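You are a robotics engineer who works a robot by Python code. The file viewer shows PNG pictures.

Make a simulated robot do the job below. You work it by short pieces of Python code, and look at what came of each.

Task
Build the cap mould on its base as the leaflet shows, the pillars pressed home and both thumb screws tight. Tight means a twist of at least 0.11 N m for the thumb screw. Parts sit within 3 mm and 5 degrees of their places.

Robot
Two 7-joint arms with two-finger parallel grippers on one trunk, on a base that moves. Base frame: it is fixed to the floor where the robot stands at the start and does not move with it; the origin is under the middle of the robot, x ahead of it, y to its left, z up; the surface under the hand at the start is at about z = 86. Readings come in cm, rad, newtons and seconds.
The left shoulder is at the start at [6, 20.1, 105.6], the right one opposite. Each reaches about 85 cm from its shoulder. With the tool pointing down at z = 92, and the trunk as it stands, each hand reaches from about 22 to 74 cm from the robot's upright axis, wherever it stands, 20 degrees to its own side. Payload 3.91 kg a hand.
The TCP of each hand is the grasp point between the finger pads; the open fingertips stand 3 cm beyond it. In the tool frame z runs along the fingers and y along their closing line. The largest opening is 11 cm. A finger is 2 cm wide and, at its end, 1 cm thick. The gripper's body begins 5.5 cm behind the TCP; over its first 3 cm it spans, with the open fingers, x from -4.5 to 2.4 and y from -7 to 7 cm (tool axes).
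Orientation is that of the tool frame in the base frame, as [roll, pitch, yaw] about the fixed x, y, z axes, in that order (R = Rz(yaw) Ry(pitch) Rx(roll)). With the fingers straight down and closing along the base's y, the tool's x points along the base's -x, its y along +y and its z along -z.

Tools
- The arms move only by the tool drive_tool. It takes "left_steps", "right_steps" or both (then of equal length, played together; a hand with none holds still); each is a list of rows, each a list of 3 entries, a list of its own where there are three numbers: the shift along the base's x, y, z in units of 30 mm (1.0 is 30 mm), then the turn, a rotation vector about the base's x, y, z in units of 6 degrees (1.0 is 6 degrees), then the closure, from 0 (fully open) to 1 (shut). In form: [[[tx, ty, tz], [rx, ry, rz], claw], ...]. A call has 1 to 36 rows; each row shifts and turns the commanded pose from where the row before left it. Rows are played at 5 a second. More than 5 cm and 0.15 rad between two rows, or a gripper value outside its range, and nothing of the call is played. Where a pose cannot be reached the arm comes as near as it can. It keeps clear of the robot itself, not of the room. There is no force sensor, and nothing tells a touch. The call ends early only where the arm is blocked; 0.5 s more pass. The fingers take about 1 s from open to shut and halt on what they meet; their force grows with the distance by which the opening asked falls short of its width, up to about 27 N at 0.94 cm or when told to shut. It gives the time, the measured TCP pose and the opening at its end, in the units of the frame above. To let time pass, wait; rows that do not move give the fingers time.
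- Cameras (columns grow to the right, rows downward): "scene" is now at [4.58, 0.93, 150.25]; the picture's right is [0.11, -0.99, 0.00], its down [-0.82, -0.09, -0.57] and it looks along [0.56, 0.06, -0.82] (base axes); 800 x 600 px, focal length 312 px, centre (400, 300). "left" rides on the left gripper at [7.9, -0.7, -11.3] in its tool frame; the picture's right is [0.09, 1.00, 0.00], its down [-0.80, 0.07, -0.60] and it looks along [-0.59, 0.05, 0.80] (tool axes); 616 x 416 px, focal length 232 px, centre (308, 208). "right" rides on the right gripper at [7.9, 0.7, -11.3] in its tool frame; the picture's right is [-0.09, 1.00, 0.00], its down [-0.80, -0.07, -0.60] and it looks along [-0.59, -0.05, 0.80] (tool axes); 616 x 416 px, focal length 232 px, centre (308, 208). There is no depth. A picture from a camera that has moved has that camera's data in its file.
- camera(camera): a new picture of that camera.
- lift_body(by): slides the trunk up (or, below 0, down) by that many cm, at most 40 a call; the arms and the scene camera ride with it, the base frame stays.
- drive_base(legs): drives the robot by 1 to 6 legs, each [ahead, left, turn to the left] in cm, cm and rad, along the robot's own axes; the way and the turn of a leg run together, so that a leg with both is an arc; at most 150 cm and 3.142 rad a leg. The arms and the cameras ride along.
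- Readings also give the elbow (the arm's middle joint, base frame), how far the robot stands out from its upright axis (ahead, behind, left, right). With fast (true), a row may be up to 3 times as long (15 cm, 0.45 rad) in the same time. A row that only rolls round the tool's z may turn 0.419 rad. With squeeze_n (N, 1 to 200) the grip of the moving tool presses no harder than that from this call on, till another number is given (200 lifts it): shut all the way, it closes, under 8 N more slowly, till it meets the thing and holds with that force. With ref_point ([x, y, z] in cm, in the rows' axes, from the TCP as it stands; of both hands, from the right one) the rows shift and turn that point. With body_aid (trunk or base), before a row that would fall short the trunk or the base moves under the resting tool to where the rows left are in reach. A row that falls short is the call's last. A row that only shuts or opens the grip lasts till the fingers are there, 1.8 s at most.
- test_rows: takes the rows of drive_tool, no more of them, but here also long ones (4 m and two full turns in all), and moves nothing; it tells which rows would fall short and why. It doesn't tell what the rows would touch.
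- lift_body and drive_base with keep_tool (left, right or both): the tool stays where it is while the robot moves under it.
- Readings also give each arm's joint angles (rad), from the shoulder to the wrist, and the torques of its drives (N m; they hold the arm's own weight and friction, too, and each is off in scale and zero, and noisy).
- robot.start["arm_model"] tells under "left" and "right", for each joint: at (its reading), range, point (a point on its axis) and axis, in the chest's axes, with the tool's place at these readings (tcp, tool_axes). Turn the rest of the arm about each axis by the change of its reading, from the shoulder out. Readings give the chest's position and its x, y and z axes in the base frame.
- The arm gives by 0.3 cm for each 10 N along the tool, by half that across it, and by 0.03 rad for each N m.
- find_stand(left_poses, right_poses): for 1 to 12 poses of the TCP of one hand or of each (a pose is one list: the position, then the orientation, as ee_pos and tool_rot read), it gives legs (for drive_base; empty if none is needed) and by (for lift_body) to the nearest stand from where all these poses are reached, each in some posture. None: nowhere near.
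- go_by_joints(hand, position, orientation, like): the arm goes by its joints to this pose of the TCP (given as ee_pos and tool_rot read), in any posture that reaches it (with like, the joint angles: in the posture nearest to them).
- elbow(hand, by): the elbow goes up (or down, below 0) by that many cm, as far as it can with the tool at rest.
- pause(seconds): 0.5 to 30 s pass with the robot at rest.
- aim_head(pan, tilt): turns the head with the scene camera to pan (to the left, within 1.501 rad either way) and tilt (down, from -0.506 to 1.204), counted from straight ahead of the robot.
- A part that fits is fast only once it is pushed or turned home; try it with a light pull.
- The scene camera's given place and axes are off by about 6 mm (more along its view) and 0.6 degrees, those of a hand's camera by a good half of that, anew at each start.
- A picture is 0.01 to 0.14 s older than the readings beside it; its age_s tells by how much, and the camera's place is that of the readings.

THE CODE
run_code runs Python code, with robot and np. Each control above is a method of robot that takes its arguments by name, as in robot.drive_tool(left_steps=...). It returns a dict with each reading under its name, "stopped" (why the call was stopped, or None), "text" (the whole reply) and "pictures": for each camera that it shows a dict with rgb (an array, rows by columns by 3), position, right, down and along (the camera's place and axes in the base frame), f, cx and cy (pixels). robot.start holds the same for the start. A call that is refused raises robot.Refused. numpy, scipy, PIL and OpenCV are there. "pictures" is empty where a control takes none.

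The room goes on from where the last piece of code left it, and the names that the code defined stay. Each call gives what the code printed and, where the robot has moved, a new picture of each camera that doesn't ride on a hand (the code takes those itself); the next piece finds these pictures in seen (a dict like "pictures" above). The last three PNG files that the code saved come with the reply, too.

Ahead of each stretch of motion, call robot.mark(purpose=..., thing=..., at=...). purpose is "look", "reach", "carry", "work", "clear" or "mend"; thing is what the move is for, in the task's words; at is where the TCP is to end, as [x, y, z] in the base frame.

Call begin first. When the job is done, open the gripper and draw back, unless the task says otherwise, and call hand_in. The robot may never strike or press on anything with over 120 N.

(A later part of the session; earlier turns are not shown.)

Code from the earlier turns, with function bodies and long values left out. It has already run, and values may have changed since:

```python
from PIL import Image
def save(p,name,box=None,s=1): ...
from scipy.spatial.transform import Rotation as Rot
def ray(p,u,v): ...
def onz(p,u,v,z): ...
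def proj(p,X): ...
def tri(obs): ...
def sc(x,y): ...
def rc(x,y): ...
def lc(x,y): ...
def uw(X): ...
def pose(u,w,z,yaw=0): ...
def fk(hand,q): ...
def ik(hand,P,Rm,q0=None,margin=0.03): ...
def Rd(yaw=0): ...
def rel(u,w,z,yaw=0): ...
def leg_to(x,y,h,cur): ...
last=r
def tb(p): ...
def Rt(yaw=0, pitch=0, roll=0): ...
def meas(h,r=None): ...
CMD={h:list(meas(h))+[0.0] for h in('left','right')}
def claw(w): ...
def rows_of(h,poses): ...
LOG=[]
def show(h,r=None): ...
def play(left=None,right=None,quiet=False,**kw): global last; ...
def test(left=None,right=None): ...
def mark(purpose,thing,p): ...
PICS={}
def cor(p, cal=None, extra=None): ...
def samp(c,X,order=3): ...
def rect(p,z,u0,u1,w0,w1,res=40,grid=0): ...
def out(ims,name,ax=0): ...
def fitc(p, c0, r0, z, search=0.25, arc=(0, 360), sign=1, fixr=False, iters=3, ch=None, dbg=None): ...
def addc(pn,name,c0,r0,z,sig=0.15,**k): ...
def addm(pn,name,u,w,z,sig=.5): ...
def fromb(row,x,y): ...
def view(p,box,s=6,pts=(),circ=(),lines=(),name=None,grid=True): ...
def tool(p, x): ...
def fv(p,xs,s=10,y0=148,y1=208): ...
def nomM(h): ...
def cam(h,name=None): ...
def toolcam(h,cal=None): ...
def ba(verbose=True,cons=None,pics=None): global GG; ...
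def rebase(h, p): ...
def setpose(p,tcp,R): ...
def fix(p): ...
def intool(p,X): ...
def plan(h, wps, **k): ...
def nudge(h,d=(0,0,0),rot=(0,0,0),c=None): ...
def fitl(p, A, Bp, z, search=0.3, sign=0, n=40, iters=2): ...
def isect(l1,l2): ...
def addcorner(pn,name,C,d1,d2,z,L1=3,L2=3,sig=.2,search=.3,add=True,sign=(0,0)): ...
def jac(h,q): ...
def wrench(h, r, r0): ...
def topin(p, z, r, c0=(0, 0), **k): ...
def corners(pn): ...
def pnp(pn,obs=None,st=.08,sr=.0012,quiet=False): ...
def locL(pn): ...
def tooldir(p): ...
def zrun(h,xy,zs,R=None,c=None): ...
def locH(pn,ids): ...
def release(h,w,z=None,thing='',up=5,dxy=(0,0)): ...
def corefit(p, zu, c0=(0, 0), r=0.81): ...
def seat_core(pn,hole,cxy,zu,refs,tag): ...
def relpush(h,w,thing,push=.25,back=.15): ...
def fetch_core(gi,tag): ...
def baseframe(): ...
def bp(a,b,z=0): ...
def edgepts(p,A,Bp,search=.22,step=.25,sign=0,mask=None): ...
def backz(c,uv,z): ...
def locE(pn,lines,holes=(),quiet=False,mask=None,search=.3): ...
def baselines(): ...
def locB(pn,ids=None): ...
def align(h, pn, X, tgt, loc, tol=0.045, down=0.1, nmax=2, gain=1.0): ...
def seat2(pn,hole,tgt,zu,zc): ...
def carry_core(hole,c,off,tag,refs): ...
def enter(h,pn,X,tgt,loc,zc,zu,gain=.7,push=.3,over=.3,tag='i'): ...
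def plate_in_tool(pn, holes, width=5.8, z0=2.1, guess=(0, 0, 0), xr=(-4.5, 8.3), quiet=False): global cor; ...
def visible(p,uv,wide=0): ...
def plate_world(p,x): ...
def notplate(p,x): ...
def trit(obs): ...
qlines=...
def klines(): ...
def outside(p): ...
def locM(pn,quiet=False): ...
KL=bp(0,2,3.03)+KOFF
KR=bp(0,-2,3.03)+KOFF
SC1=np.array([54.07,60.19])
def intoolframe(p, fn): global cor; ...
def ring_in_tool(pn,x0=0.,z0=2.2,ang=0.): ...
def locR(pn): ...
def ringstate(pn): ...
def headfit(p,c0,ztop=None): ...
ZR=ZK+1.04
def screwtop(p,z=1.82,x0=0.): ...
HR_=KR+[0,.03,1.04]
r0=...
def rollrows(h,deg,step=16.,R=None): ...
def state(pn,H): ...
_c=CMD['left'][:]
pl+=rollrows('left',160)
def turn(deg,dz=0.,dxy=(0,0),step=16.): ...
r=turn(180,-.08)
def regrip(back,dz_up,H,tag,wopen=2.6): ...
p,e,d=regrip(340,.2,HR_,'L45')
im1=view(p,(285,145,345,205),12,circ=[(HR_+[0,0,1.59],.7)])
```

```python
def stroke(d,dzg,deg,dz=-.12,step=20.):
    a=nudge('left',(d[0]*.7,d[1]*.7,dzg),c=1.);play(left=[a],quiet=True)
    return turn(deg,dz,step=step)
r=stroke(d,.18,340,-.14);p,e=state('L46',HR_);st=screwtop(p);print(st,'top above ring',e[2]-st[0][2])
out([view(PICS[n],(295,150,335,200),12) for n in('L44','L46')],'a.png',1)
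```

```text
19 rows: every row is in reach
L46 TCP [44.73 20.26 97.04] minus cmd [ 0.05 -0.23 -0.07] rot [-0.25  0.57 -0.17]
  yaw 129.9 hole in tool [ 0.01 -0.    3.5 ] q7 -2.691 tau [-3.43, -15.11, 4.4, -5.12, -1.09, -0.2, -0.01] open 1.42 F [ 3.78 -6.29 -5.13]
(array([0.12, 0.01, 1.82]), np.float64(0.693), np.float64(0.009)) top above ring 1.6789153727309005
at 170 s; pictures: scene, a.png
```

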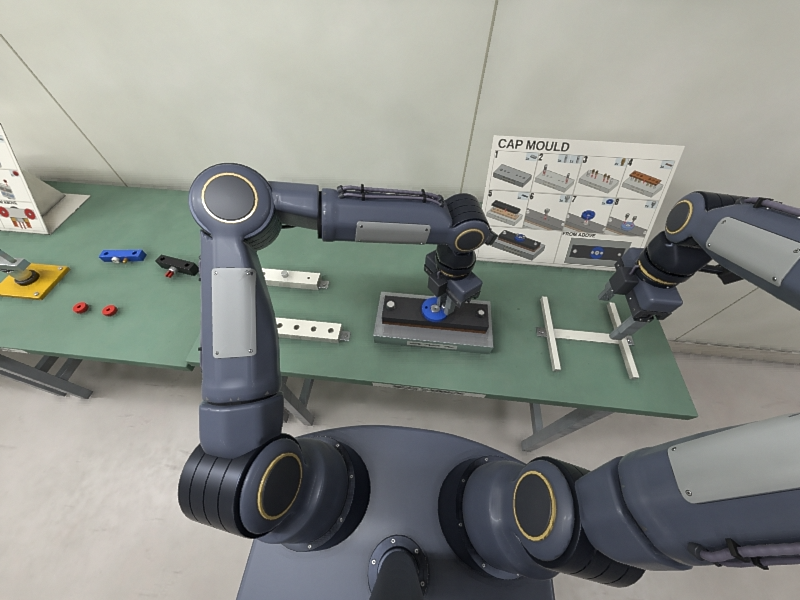

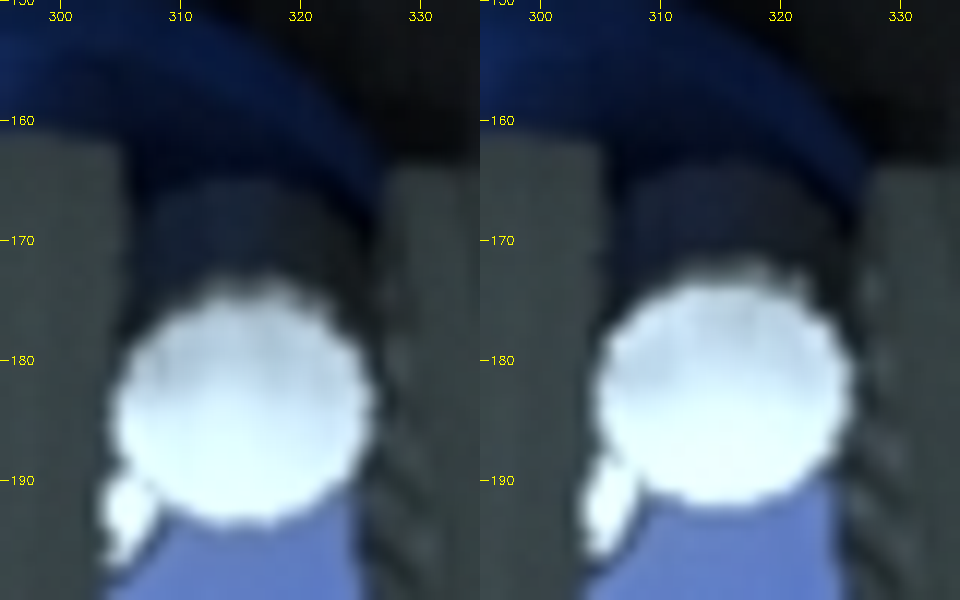

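```python
def topheight(p,H,zg=1.5):
    f=fitc(p,H,.7,H[2]+zg,search=.15,sign=0);o,d_=ray(cor(p),*f['uv']);t=((H-o)[:2]@d_[:2])/(d_[:2]@d_[:2]);X=o+t*d_
    return round(X[2]-H[2],3),round(f['rms'],3)
for n in('L42','L43','L44','L45','L46'): print(n,topheight(PICS[n],HR_,1.6))
p,e,d=regrip(340,.05,HR_,'L47');print(topheight(p,HR_))
r=stroke(d,3.4-e[2],200,-.1);p,e=state('L48',HR_);print(topheight(p,HR_,1.45))
out([view(PICS[n],(295,150,335,200),12) for n in('L47','L48')],'a.png',1)
```

```text
L42 (np.float64(1.661), np.float64(0.007))
L43 (np.float64(1.626), np.float64(0.036))
L44 (np.float64(1.575), np.float64(0.007))
L45 (np.float64(1.577), np.float64(0.009))
L46 (np.float64(1.484), np.float64(0.01))
16 rows: every row is in reach
L47 TCP [44.63 20.35 97.3 ] minus cmd [-0.05 -0.14  0.14] rot [0.16 0.55 0.14]
  yaw 110.0 hole in tool [-0.01  0.03  3.67] q7 2.601 tau [-4.42, -12.55, 0.11, -5.22, 0.05, 0.03, 0.01] open 2.6 F [-1.07  2.22  0.21]
(np.float64(1.464), np.float64(0.016))
12 rows: every row is in reach
L48 TCP [44.6  20.27 96.79] minus cmd [-0.06 -0.22 -0.  ] rot [-0.06 -0.26  0.09]
  yaw -89.8 hole in tool [0.01 0.02 3.26] q7 -0.442 tau [-3.21, -14.31, 2.38, -4.22, -0.67, 0.22, 0.02] open 1.4 F [ 4.1  -5.38 -2.16]
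(np.float64(1.419), np.float64(0.024))
at 178 s; pictures: scene, a.png
```

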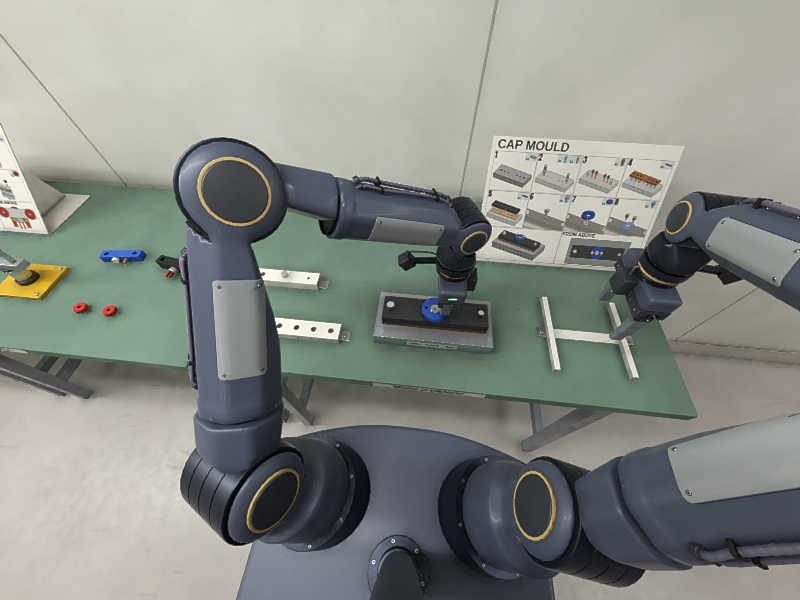

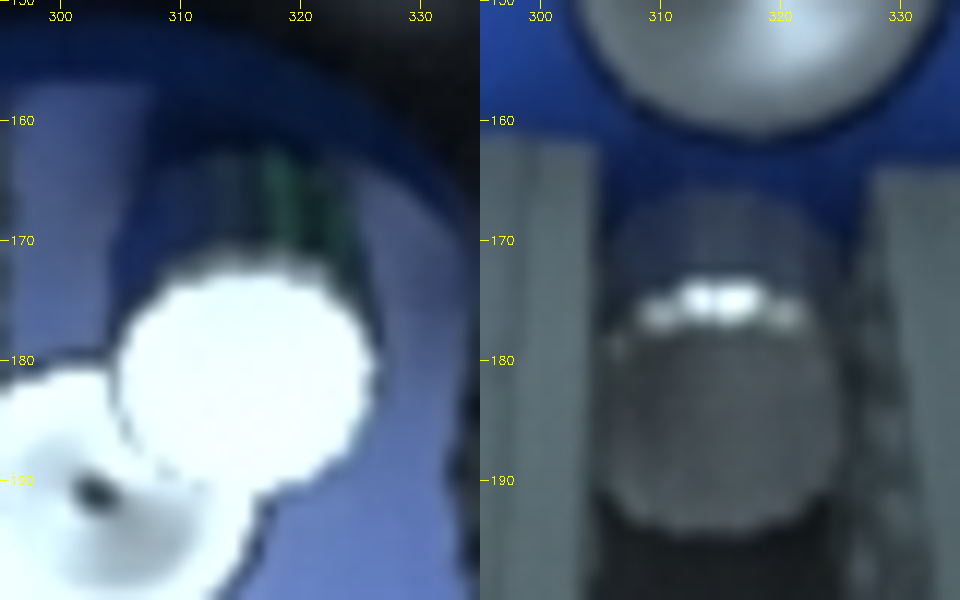

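```python
r=turn(70,step=14);p,e=state('L49',HR_);print(topheight(p,HR_,1.4))
names=['L48','L49']
if last['left_joint torques'][6]>-.15:
    r=turn(70,step=14);p,e=state('L50',HR_);print(topheight(p,HR_,1.4));names.append('L50')
out([view(PICS[n],(295,150,335,200),12) for n in names],'a.png',1)
print([r['left_joint torques'][6] for r in LOG[-30:]])
```

```text
6 rows: every row is in reach
L49 TCP [44.6  20.32 96.76] minus cmd [-0.07 -0.17 -0.03] rot [-0.24  0.   -0.04]
  yaw -160.0 hole in tool [-0.02 -0.    3.21] q7 -1.552 tau [-4.39, -14.46, 4.91, -4.16, -0.13, 0.19, -0.03] open 1.4 F [ 6.43 -4.44 -5.9 ]
(np.float64(1.325), np.float64(0.018))
6 rows: every row is in reach
L50 TCP [44.64 20.33 96.8 ] minus cmd [-0.03 -0.16  0.01] rot [-0.15  0.46 -0.44]
  yaw 129.6 hole in tool [-0.03  0.    3.18] q7 -2.695 tau [-4.0, -14.23, 4.35, -4.12, -0.72, 0.19, -0.01] open 1.4 F [ 5.8  -5.43 -4.32]
(np.float64(1.401), np.float64(0.008))
[0.08, 0.08, 0.0, 0.06, 0.06, 0.01, 0.02, 0.0, 0.04, 0.04, 0.02, 0.06, 0.01, -0.02, 0.02, 0.03, 0.0, 0.0, -0.03, -0.04, 0.05, -0.01, -0.01, -0.01, 0.01, 0.01, 0.0, 0.02, -0.03, -0.01]
at 181 s; pictures: scene, a.png
```

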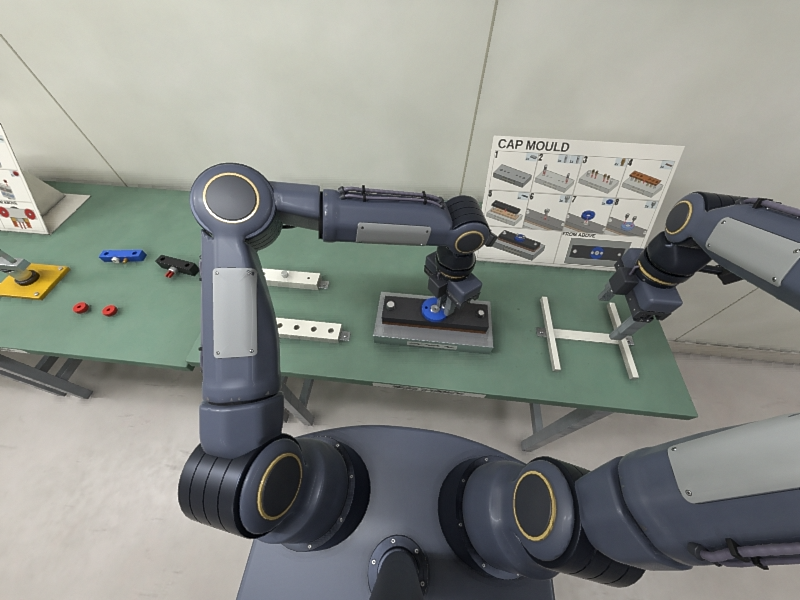

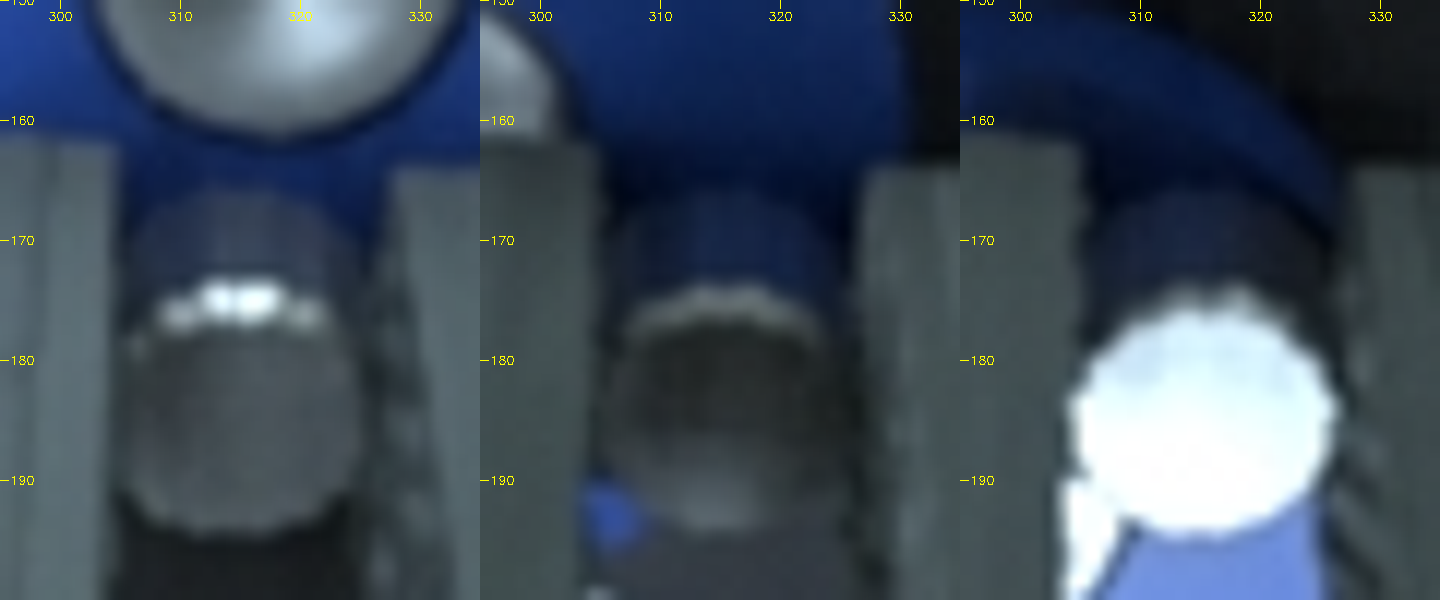

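```python
p,e,d=regrip(200,.15,HR_,'L51');print(topheight(p,HR_,1.4))
r=stroke(d,3.3-e[2],80,0,step=14);p,e=state('L52',HR_);print(topheight(p,HR_,1.4));names=['L51','L52']
if last['left_joint torques'][6]>-.15:
    r=turn(50,step=12);p,e=state('L53',HR_);print(topheight(p,HR_,1.4));names.append('L53')
out([view(PICS[n],(295,150,335,200),12) for n in names],'a.png',1)
```

```text
10 rows: every row is in reach
L51 TCP [44.73 20.22 96.86] minus cmd [ 0.06 -0.27 -0.09] rot [0.33 0.07 0.1 ]
  yaw -29.9 hole in tool [ 0.08 -0.06  3.29] q7 0.49 tau [-4.32, -13.27, 2.81, -4.73, -0.08, -0.01, -0.01] open 2.64 F [ 1.85  0.27 -1.47]
(np.float64(1.397), np.float64(0.012))
7 rows: every row is in reach
L52 TCP [44.6  20.28 96.85] minus cmd [ 0.01 -0.2  -0.1 ] rot [-0.26 -0.11 -0.27]
  yaw -110.2 hole in tool [-0.09  0.01  3.36] q7 -0.759 tau [-3.56, -13.54, 3.07, -3.64, -0.23, 0.65, 0.07] open 1.39 F [ 5.16 -4.44 -2.64]
(np.float64(1.371), np.float64(0.02))
6 rows: every row is in reach
L53 TCP [44.65 20.33 96.95] minus cmd [ 0.05 -0.15 -0.  ] rot [-0.17 -0.07  0.03]
  yaw -160.0 hole in tool [-0.07 -0.    3.31] q7 -1.546 tau [-4.75, -14.43, 4.52, -4.07, -0.08, 0.24, -0.01] open 1.39 F [ 6.63 -3.62 -5.63]
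(np.float64(1.281), np.float64(0.019))
at 188 s; pictures: scene, a.png
```

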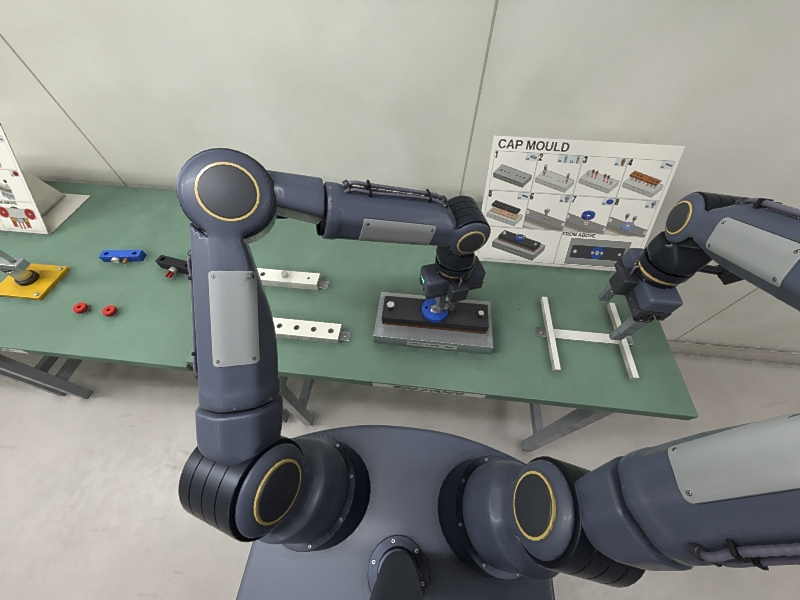

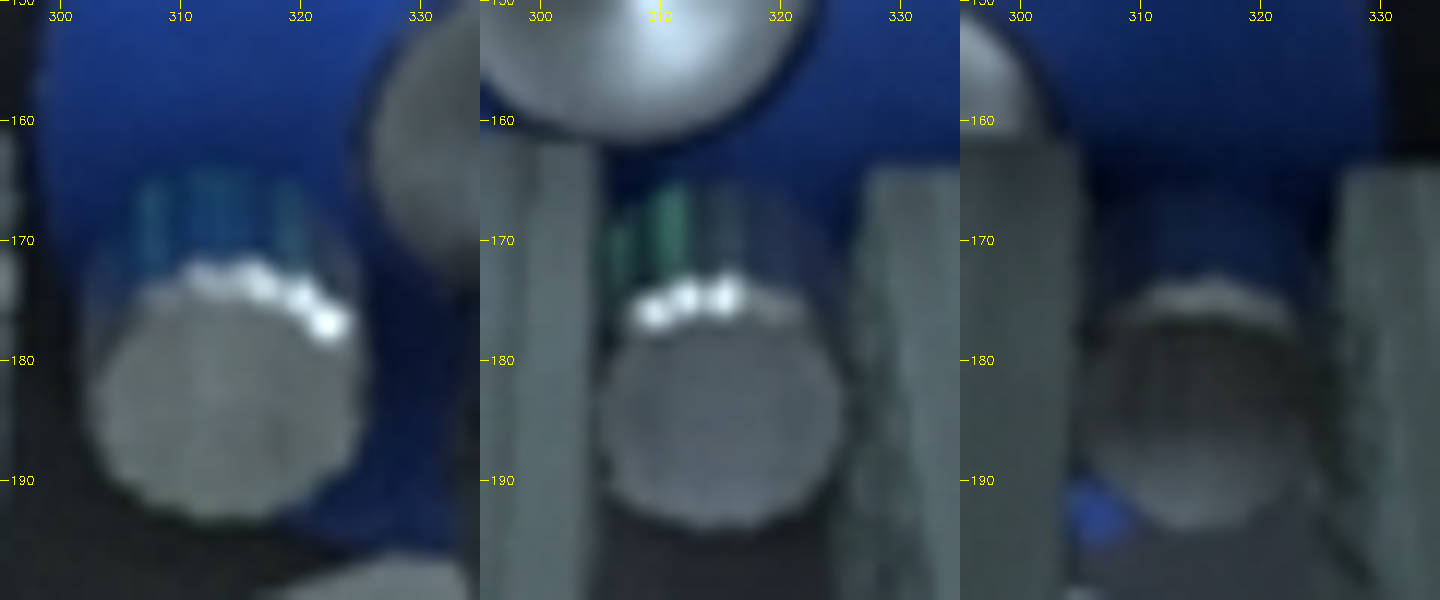

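```python
r=turn(70,step=14);p,e=state('L54',HR_);print(topheight(p,HR_,1.35))
out([view(PICS[n],(298,155,332,200),10,circ=[(HR_,.73)]) for n in ('L45','L47','L51','L52','L54')],'a.png',1)
```

```text
6 rows: every row is in reach
L54 TCP [44.64 20.26 96.9 ] minus cmd [ 0.04 -0.22 -0.06] rot [-0.49  0.04  0.13]
  yaw 130.1 hole in tool [-0.07  0.01  3.29] q7 -2.676 tau [-4.67, -14.9, 5.4, -2.44, 0.33, 0.76, 0.0] open 1.39 F [12.74 -9.27 -7.46]
(np.float64(1.355), np.float64(0.009))
at 190 s; pictures: scene, a.png
```

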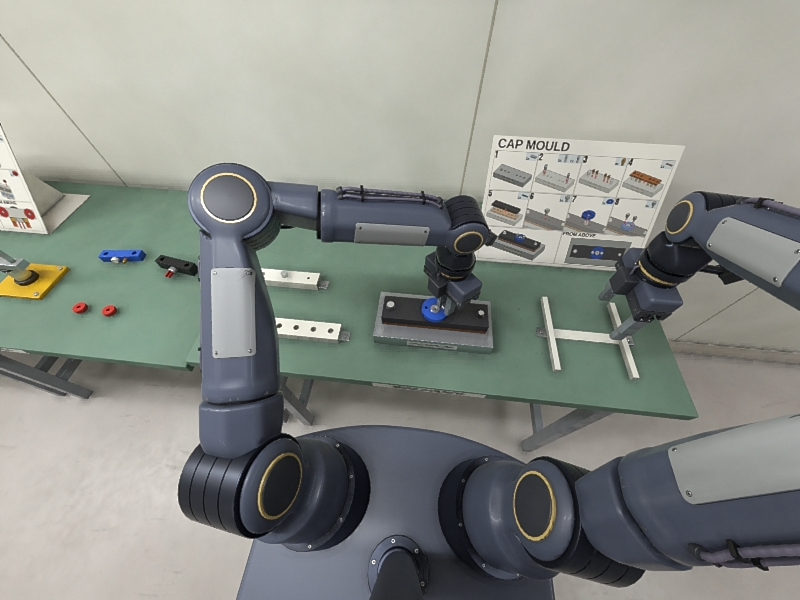

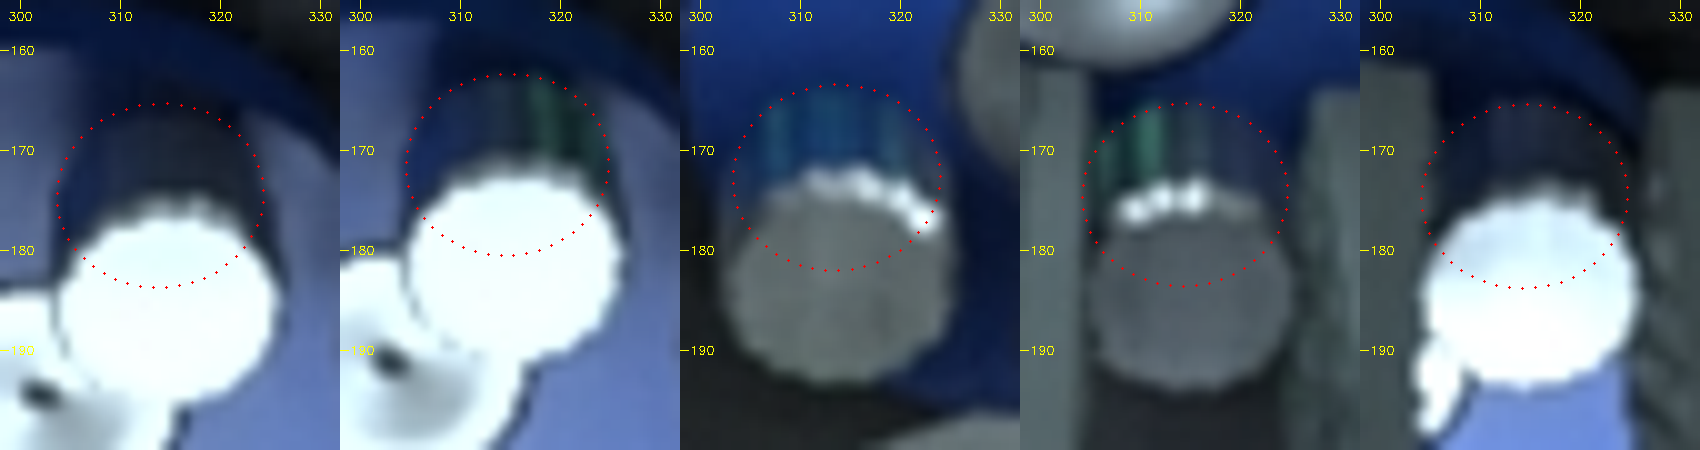

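```python
p,e,d=regrip(240,.05,HR_,'L55');print(topheight(p,HR_,1.35))
r=stroke(d,3.3-e[2],80,0,step=14);p,e=state('L56',HR_);print(topheight(p,HR_,1.35));names=['L55','L56']
for k in range(2):
    if last['left_joint torques'][6]<-.12: break
    r=turn(80,step=14);n='L5%d'%(7+k);p,e=state(n,HR_);print(topheight(p,HR_,1.35));names.append(n)
out([view(PICS[n],(298,155,332,200),10,circ=[(HR_,.73)]) for n in names],'a.png',1)
```

```text
12 rows: every row is in reach
L55 TCP [44.57 20.28 96.79] minus cmd [-0.03 -0.2  -0.21] rot [ 0.49 -0.04  0.23]
  yaw 10.2 hole in tool [-0.07 -0.02  3.28] q7 1.119 tau [-4.47, -13.92, 1.78, -4.8, -0.15, -0.05, 0.07] open 2.6 F [ 2.79 -0.66 -1.57]
(np.float64(1.303), np.float64(0.021))
7 rows: every row is in reach
L56 TCP [44.58 20.37 96.84] minus cmd [-0.07 -0.11 -0.18] rot [ 0.11 -0.42  0.01]
  yaw -70.0 hole in tool [-0.03  0.01  3.34] q7 -0.113 tau [-4.66, -15.53, 3.89, -5.13, -0.31, 0.04, 0.0] open 1.39 F [ 4.65 -2.76 -6.37]
(np.float64(1.416), np.float64(0.015))
7 rows: every row is in reach
L57 TCP [44.6  20.38 96.83] minus cmd [-0.04 -0.09 -0.19] rot [-0.14 -0.18  0.07]
  yaw -149.6 hole in tool [-0.02  0.03  3.3 ] q7 -1.386 tau [-4.47, -14.38, 4.75, -3.99, -0.13, 0.1, -0.01] open 1.39 F [ 6.99 -4.44 -5.13]
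(np.float64(1.372), np.float64(0.024))
7 rows: every row is in reach
L58 TCP [44.63 20.36 96.85] minus cmd [-0.02 -0.12 -0.17] rot [-0.2   0.13 -0.04]
  yaw 130.2 hole in tool [-0.01  0.01  3.3 ] q7 -2.676 tau [-4.35, -15.31, 5.43, -3.39, -0.14, 0.72, -0.09] open 1.39 F [ 9.65 -8.57 -8.29]
(np.float64(1.316), np.float64(0.007))
at 199 s; pictures: scene, a.png
```

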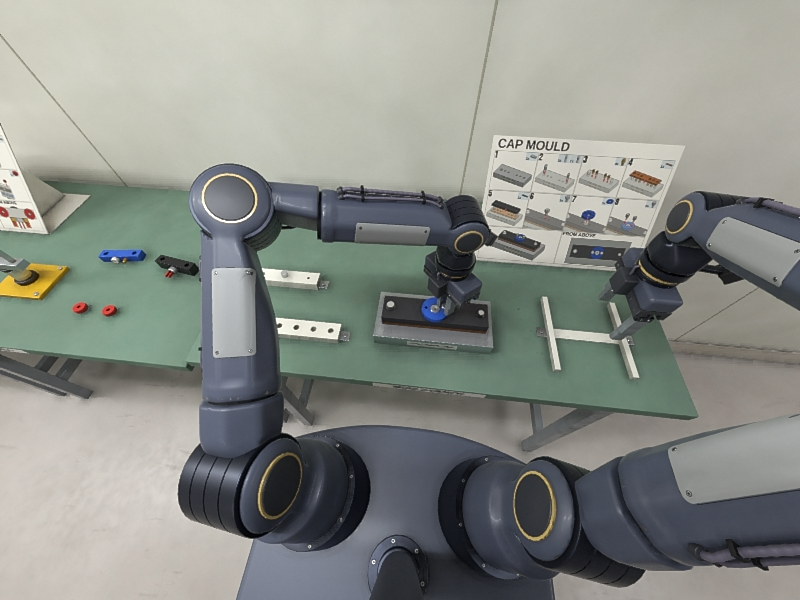

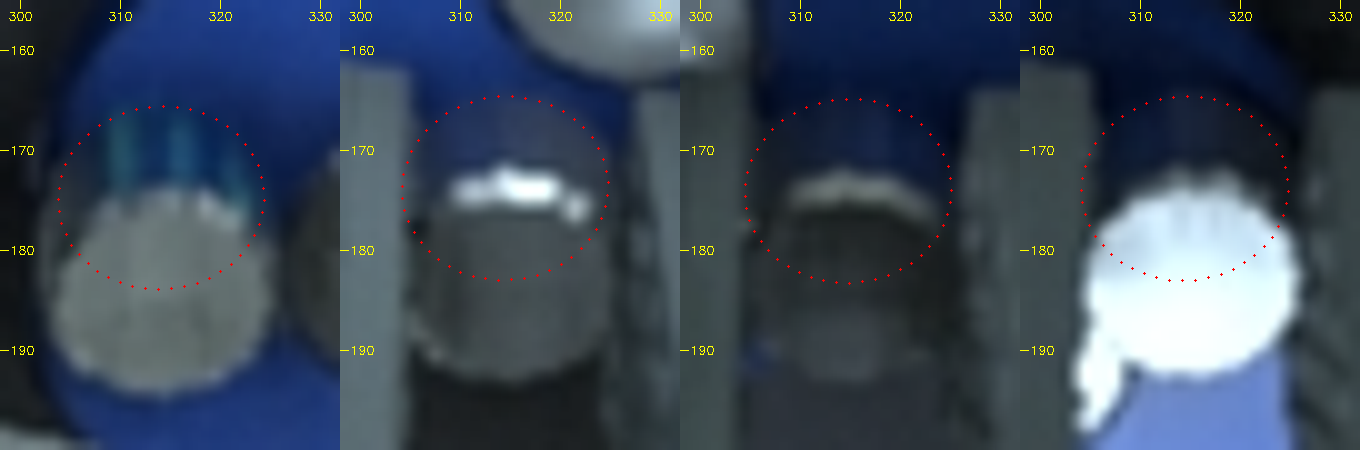

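```python
r=turn(17,step=6);p,e=state('L59',HR_);print(topheight(p,HR_,1.3));show('left')
out([view(PICS[n],(298,155,332,200),14) for n in ('L58','L59')],'a.png',1)
```

```text
4 rows: every row is in reach
L59 TCP [44.62 20.45 96.78] minus cmd [-0.03 -0.03 -0.25] rot [-0.19  0.36  0.21]
  yaw 113.2 hole in tool [0.01 0.01 3.29] q7 -2.957 tau [-3.71, -15.6, 4.71, -3.66, -0.68, 0.69, -0.14] open 1.39 F [ 8.3  -9.77 -7.15]
(np.float64(1.278), np.float64(0.012))
left t 200.4 uwz [44.59 20.42 96.79] err [-0.05 -0.06 -0.24] roterr [-0.2   0.32  0.21] open 1.39 
   q [-0.054, 1.019, 0.984, 1.599, -1.028, 1.4, -2.957] tau [-3.71, -15.6, 4.71, -3.66, -0.68, 0.69, -0.14] stopped: None
at 200 s; pictures: scene, a.png
```

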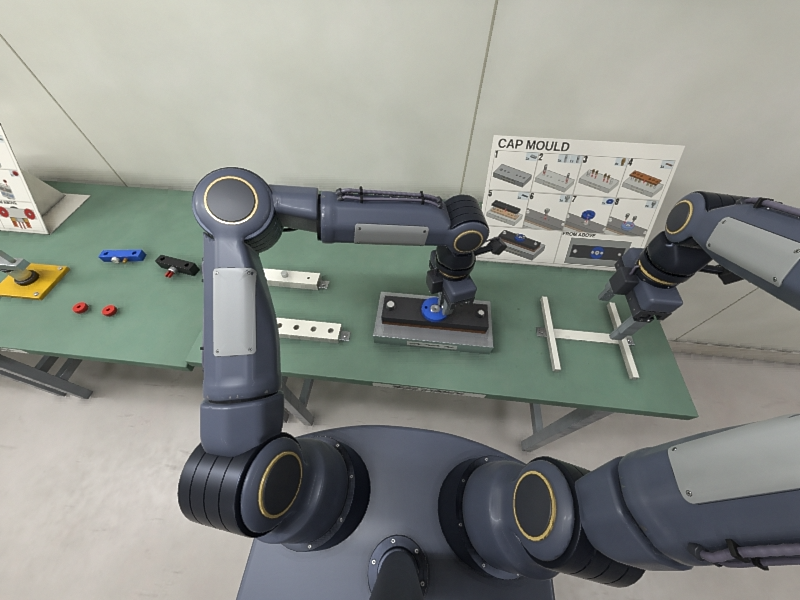

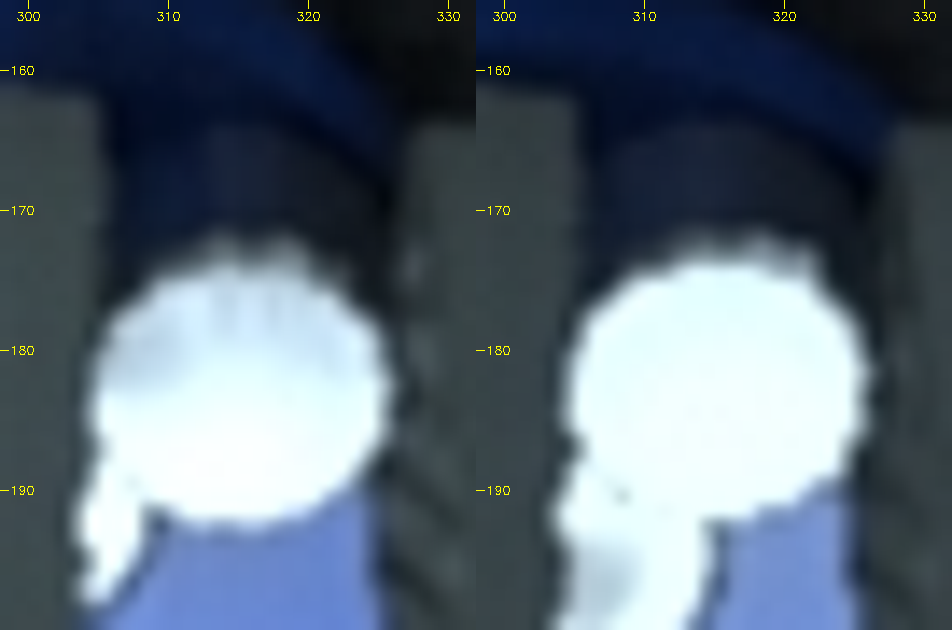

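```python
def tq(n=4):
    global last
    v=[last['left_joint torques'][6]]
    for i in range(n):
        last=robot.pause(seconds=.5);v.append(last['left_joint torques'][6])
    print('q7 torque',v,'mean %.3f'%np.mean(v));return np.mean(v)
tq(3)
free=[r['left_joint torques'][6] for r in LOG[:-2]];print(np.mean(free),np.std(free),np.mean(free[-25:]),np.std(free[-25:]))
```

```text
q7 torque [-0.14, -0.12, -0.07, -0.01] mean -0.085
0.01691588785046729 0.034081025360635536 0.005600000000000001 0.028011426240018556
at 202 s; pictures: scene
```

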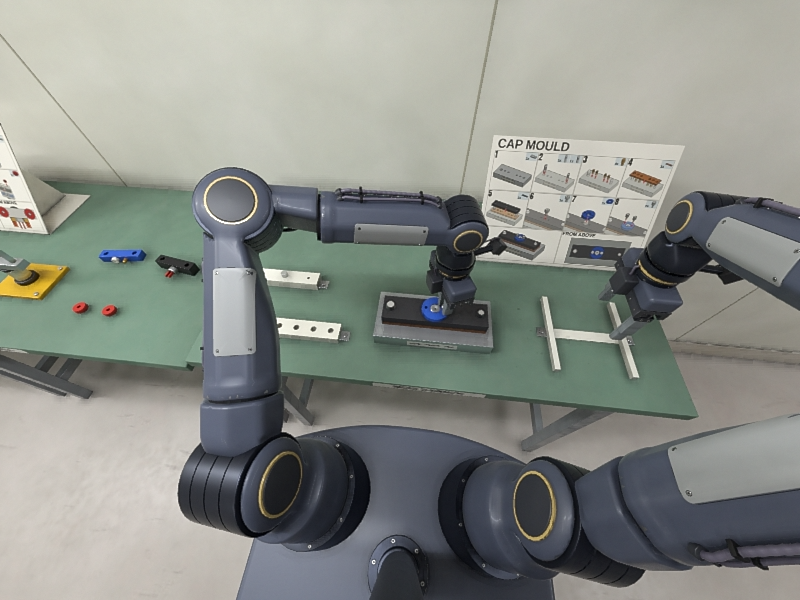

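```python
p,e,d=regrip(100,-.1,HR_,'L60');print(topheight(p,HR_,1.3))
a=nudge('left',(d[0]*.7,d[1]*.7,3.25-e[2]),c=1.);play(left=[a],quiet=True);p,e=state('L61',HR_);names=['L61']
for k in range(2):
    r=turn(25,step=9);n='L6%d'%(2+k);p,e=state(n,HR_);show('left');names.append(n)
    if last['left_joint torques'][6]<-.19: break
out([view(PICS[n],(298,155,332,200),14) for n in names],'a.png',1)
```

```text
6 rows: every row is in reach
L60 TCP [44.72 20.32 96.8 ] minus cmd [ 0.07 -0.16 -0.13] rot [-0.31 -0.1   0.36]
  yaw -146.6 hole in tool [-0.02 -0.02  3.3 ] q7 -1.33 tau [-5.05, -14.74, 4.18, -4.27, -0.04, 0.12, 0.02] open 2.59 F [ 6.54 -2.88 -5.73]
(np.float64(1.202), np.float64(0.016))
L61 TCP [44.68 20.31 96.81] minus cmd [ 0.04 -0.17 -0.07] rot [-0.32 -0.05  0.01]
  yaw -146.9 hole in tool [-0.04  0.01  3.21] q7 -1.335 tau [-4.67, -14.24, 3.97, -3.12, 0.1, 0.54, 0.05] open 1.41 F [ 9.09 -5.2  -4.56]
4 rows: every row is in reach
L62 TCP [44.68 20.28 96.82] minus cmd [ 0.05 -0.2  -0.05] rot [-0.09  0.23  0.37]
  yaw -171.6 hole in tool [-0.06  0.03  3.25] q7 -1.735 tau [-4.66, -14.48, 4.73, -3.97, -0.14, 0.31, -0.14] open 1.42 F [ 6.68 -4.37 -6.05]
left t 206.6 uwz [44.7  20.26 96.85] err [ 0.07 -0.22 -0.03] roterr [-0.13  0.27  0.44] open 1.42 
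   q [-0.169, 0.913, 0.764, 1.602, -0.873, 1.269, -1.735] tau [-4.66, -14.48, 4.73, -3.97, -0.14, 0.31, -0.14] stopped: None
4 rows: every row is in reach
L63 TCP [44.72 20.31 96.82] minus cmd [ 0.08 -0.17 -0.05] rot [-0.37  0.14  0.14]
  yaw 163.2 hole in tool [-0.05  0.01  3.26] q7 -2.136 tau [-3.66, -13.78, 3.8, -3.46, -0.22, 0.69, -0.17] open 1.41 F [ 6.38 -6.57 -4.12]
left t 207.8 uwz [44.69 20.27 96.87] err [ 0.06 -0.21 -0.01] roterr [-0.34  0.16  0.23] open 1.41 
   q [-0.117, 0.949, 0.853, 1.606, -0.937, 1.309, -2.136] tau [-3.66, -13.78, 3.8, -3.46, -0.22, 0.69, -0.17] stopped: None
at 208 s; pictures: scene, a.png
```

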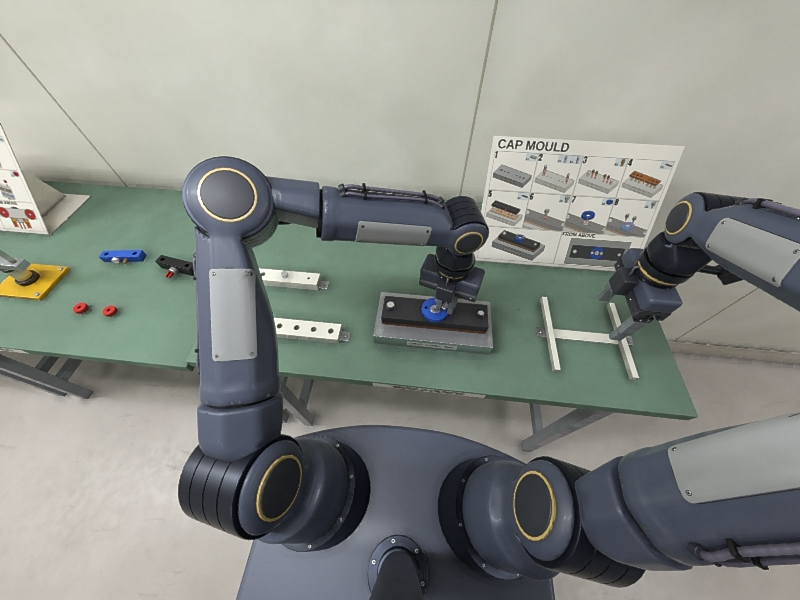

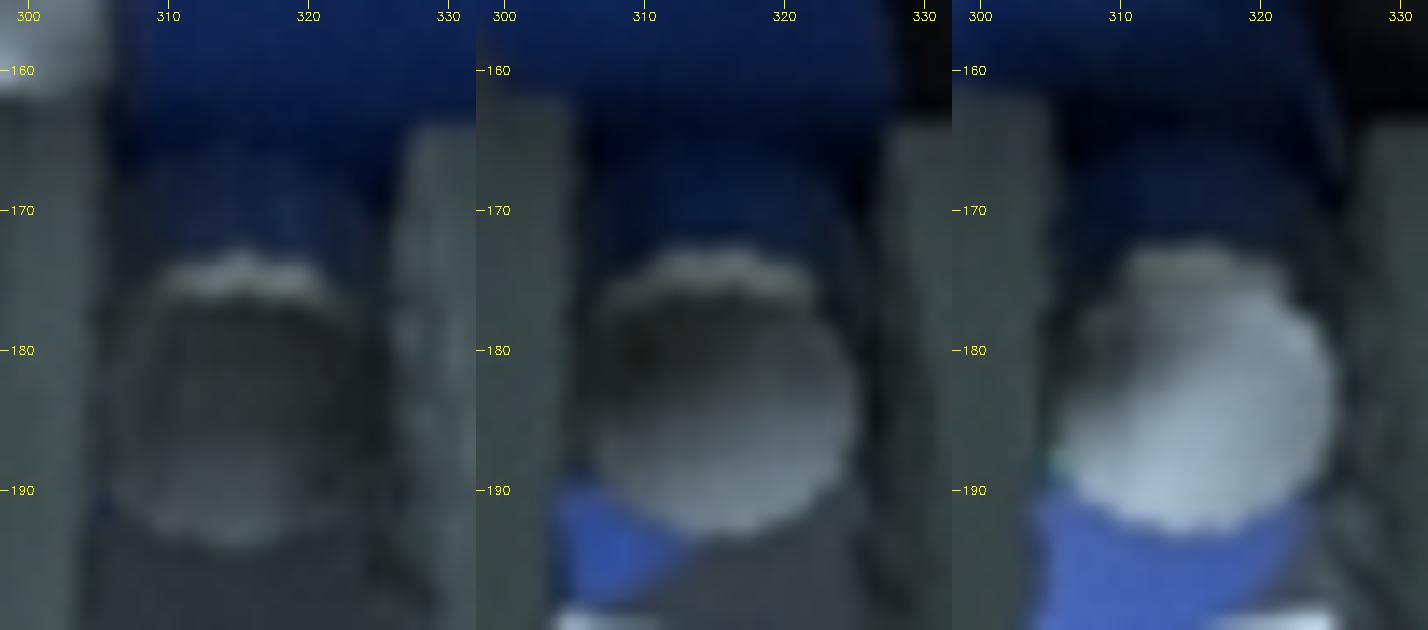

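```python
P=uw(CMD['left'][0]);mark('clear','thumb screw',tb(P+[0,0,4]))
play(left=[(CMD['left'][0],CMD['left'][1],claw(2.8))],quiet=True)
g=[SC1[0]+.02,SC1[1]+.12,91.72]
RS=Rot.from_rotvec(np.radians(tb([-.15,-.15,0]))).as_matrix()@Rt(20)
pl=plan('left',[(tb([P[0],P[1],101.]),Rt(-180),None),(tb([48,35,101.]),Rt(-110),None),(tb([52.5,52,99.5]),Rt(-35),None),(tb([g[0],g[1],96.]),RS,None),(tb(g),None,None)],v=3.,wv=.142,blend=1.)
if test(left=pl):
    mark('reach','second thumb screw',tb(g));play(left=pl)
    p=cam('left','L64');locE('L64',qlines());print(intool(p,np.r_[SC1,88.32]))
    view(p,(270,130,360,210),12,circ=[(np.r_[SC1,88.32],.73),(np.r_[SC1,89.65],.7,(0,255,0))],name='a.png')
```

```text
31 rows: every row is in reach
left t 215.7 uwz [54.25 60.16 91.61] err [ 0.16 -0.15 -0.11] roterr [ 0.24  0.   -0.01] open 2.79 
   q [0.284, 0.62, 0.061, 1.504, -0.461, 0.979, 0.368] tau [-5.35, -14.63, 2.14, -4.93, -0.06, 0.12, 0.05] stopped: None
L64 TCP [54.26 60.2  91.65] minus cmd [ 0.17 -0.11 -0.07] rot [ 0.33  0.03 -0.02]
L64 loc [-0.1  -0.05  0.07] [0.01 0.02 0.  ] TCP [54.15 60.15 91.71] edges [(53, -0.007), (23, 0.007), (12, -0.003), (12, 0.001)] holes []
[0.07 0.06 3.39]
at 216 s; pictures: scene, a.png
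```

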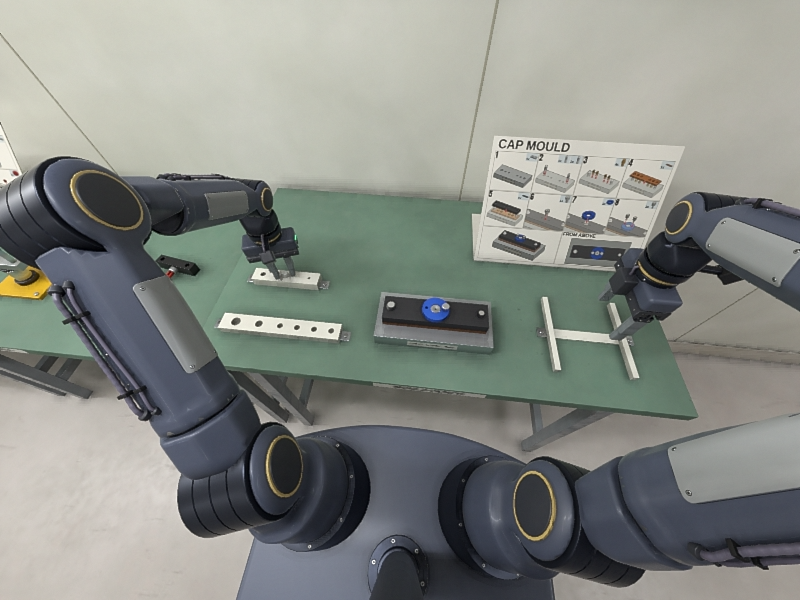

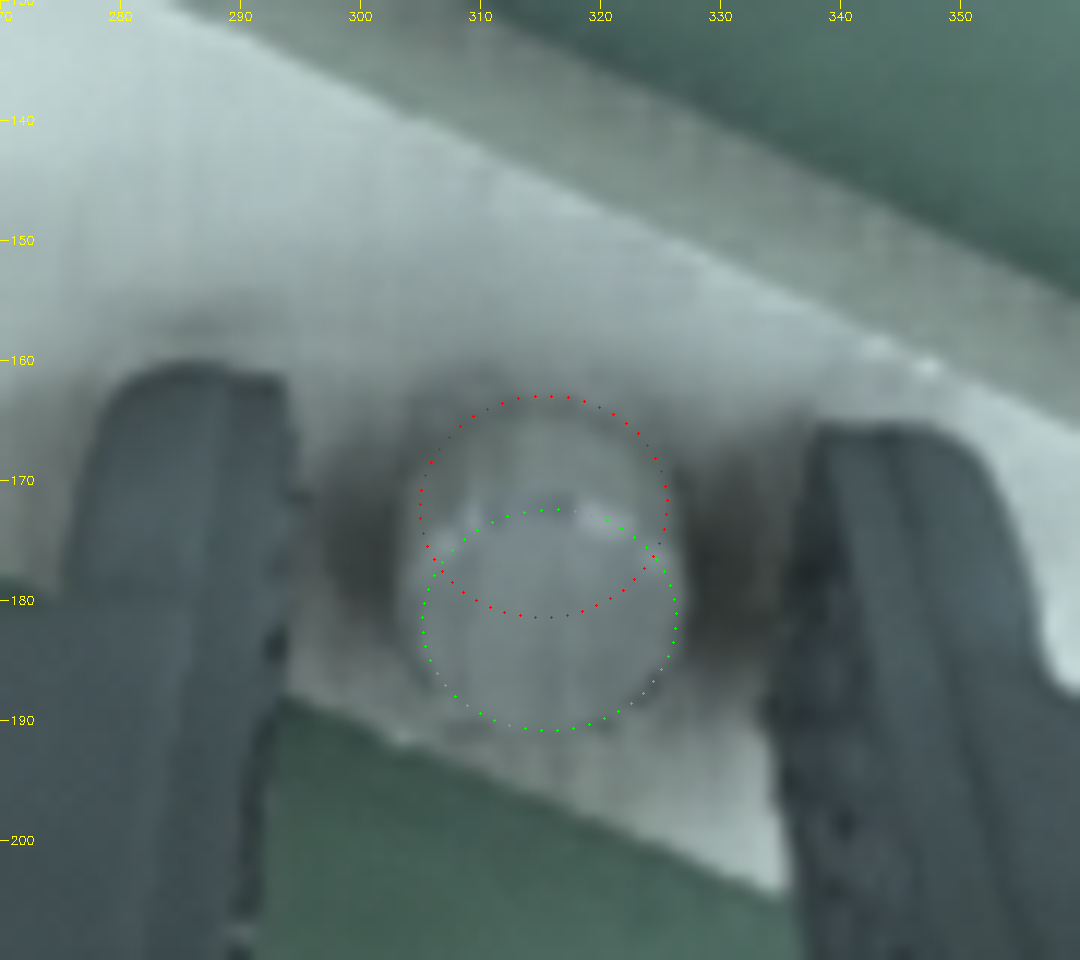

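```python
a=nudge('left',(-0.07,0.02,-0.14))
play(left=[(a[0],a[1],1.0)])
p=cam('left','L65');locE('L65',qlines());cs=intool(p,np.r_[SC1,88.32]);print(cs)
assert 1.2<p['open']<1.7
# the ring's left hole, as last seen by this camera
q=PICS['L43'];f=fitc(q,KL,.33,ZR,search=.15);print('ring hole',f['c']-KL,f['rms'])
q=PICS['L56'];f=fitc(q,KL,.33,ZR,search=.15);print('ring hole',f['c']-KL,f['rms'])
HL_=f['c'].copy()
P=uw(CMD['left'][0]);xy=HL_[:2]+[0.03,.14];zh=ZR+cs[2]+1.62+.65;Y0=145
RY=Rot.from_rotvec(np.radians(tb([.1,-.35,0]))).as_matrix()@Rt(Y0)
pl=plan('left',[(tb(P+[0,0,5]),None,None),(tb([50,43,101.8]),Rt(75),None),(tb([*xy,102.]),RY,None),(tb([*xy,zh]),None,None)],v=3.4,wv=.14,blend=1.2)
if test(left=pl):
    mark('carry','second thumb screw',tb([*xy,ZR+cs[2]]));play(left=pl);p=cam('left','L66');save(p,'l.png',s=2);locM('L66')
    print('hole in tool',intool(p,HL_),screwtop(p,z=cs[2]-1.35))
    view(p,(290,140,340,205),12,circ=[(HL_,.335),(tool(p,[cs[0],0,cs[2]]),.73,(0,255,0)),(tool(p,[cs[0],0,cs[2]+1.6]),.27,(0,255,0))],name='a.png')
    print(last['text'].split('right_elbow')[1][:90])
```

```text
left t 216.4 uwz [54.06 60.23 91.55] err [ 0.04 -0.1  -0.03] roterr [ 0.24  0.   -0.01] open 1.42 
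   q [0.286, 0.62, 0.061, 1.51, -0.461, 0.977, 0.37] tau [-5.15, -15.35, 2.23, -4.53, -0.02, 0.03, 0.0] stopped: None
L65 TCP [54.08 60.19 91.53] minus cmd [ 0.06 -0.14 -0.05] rot [ 0.3   0.08 -0.06]
L65 loc [-0.01 -0.05  0.11] [-0.01  0.02  0.03] TCP [54.06 60.14 91.64] edges [(55, -0.008), (33, 0.01), (12, -0.004), (12, 0.002)] holes []
[-0.03  0.04  3.32]
ring hole [-0.02  0.03  1.04] 0.0045260682401231656
ring hole [-0.03  0.07  1.04] 0.004992085471494684
20 rows: every row is in reach
left t 221.1 uwz [44.75 24.18 98.71] err [ 0.07 -0.28 -0.39] roterr [-0.12  0.16 -0.05] open 1.42 
   q [-1.065, 0.756, -0.653, 1.663, 0.147, 1.023, 2.962] tau [-3.75, -12.05, -0.93, -5.46, -0.12, -0.01, 0.04] stopped: None
L66 TCP [44.7  24.16 98.78] minus cmd [ 0.02 -0.3  -0.32] rot [-0.08  0.22 -0.09]
L66 loc [0.05 0.01 0.05] [-0.05  0.02 -0.07] TCP [44.76 24.17 98.83] edges [(51, 0.007), (77, -0.008), (16, 0.004), (4, -0.01)] holes []
hole in tool [-0.18 -0.05  5.32] (array([-0.1 ,  0.07,  1.97]), np.float64(0.702), np.float64(0.02))
: [12.14, -9.45, 136.62]
left joints allow a turn about the tool's z of: [6.283, -0.698]
t
at 221 s; pictures: scene, l.png, a.png
```

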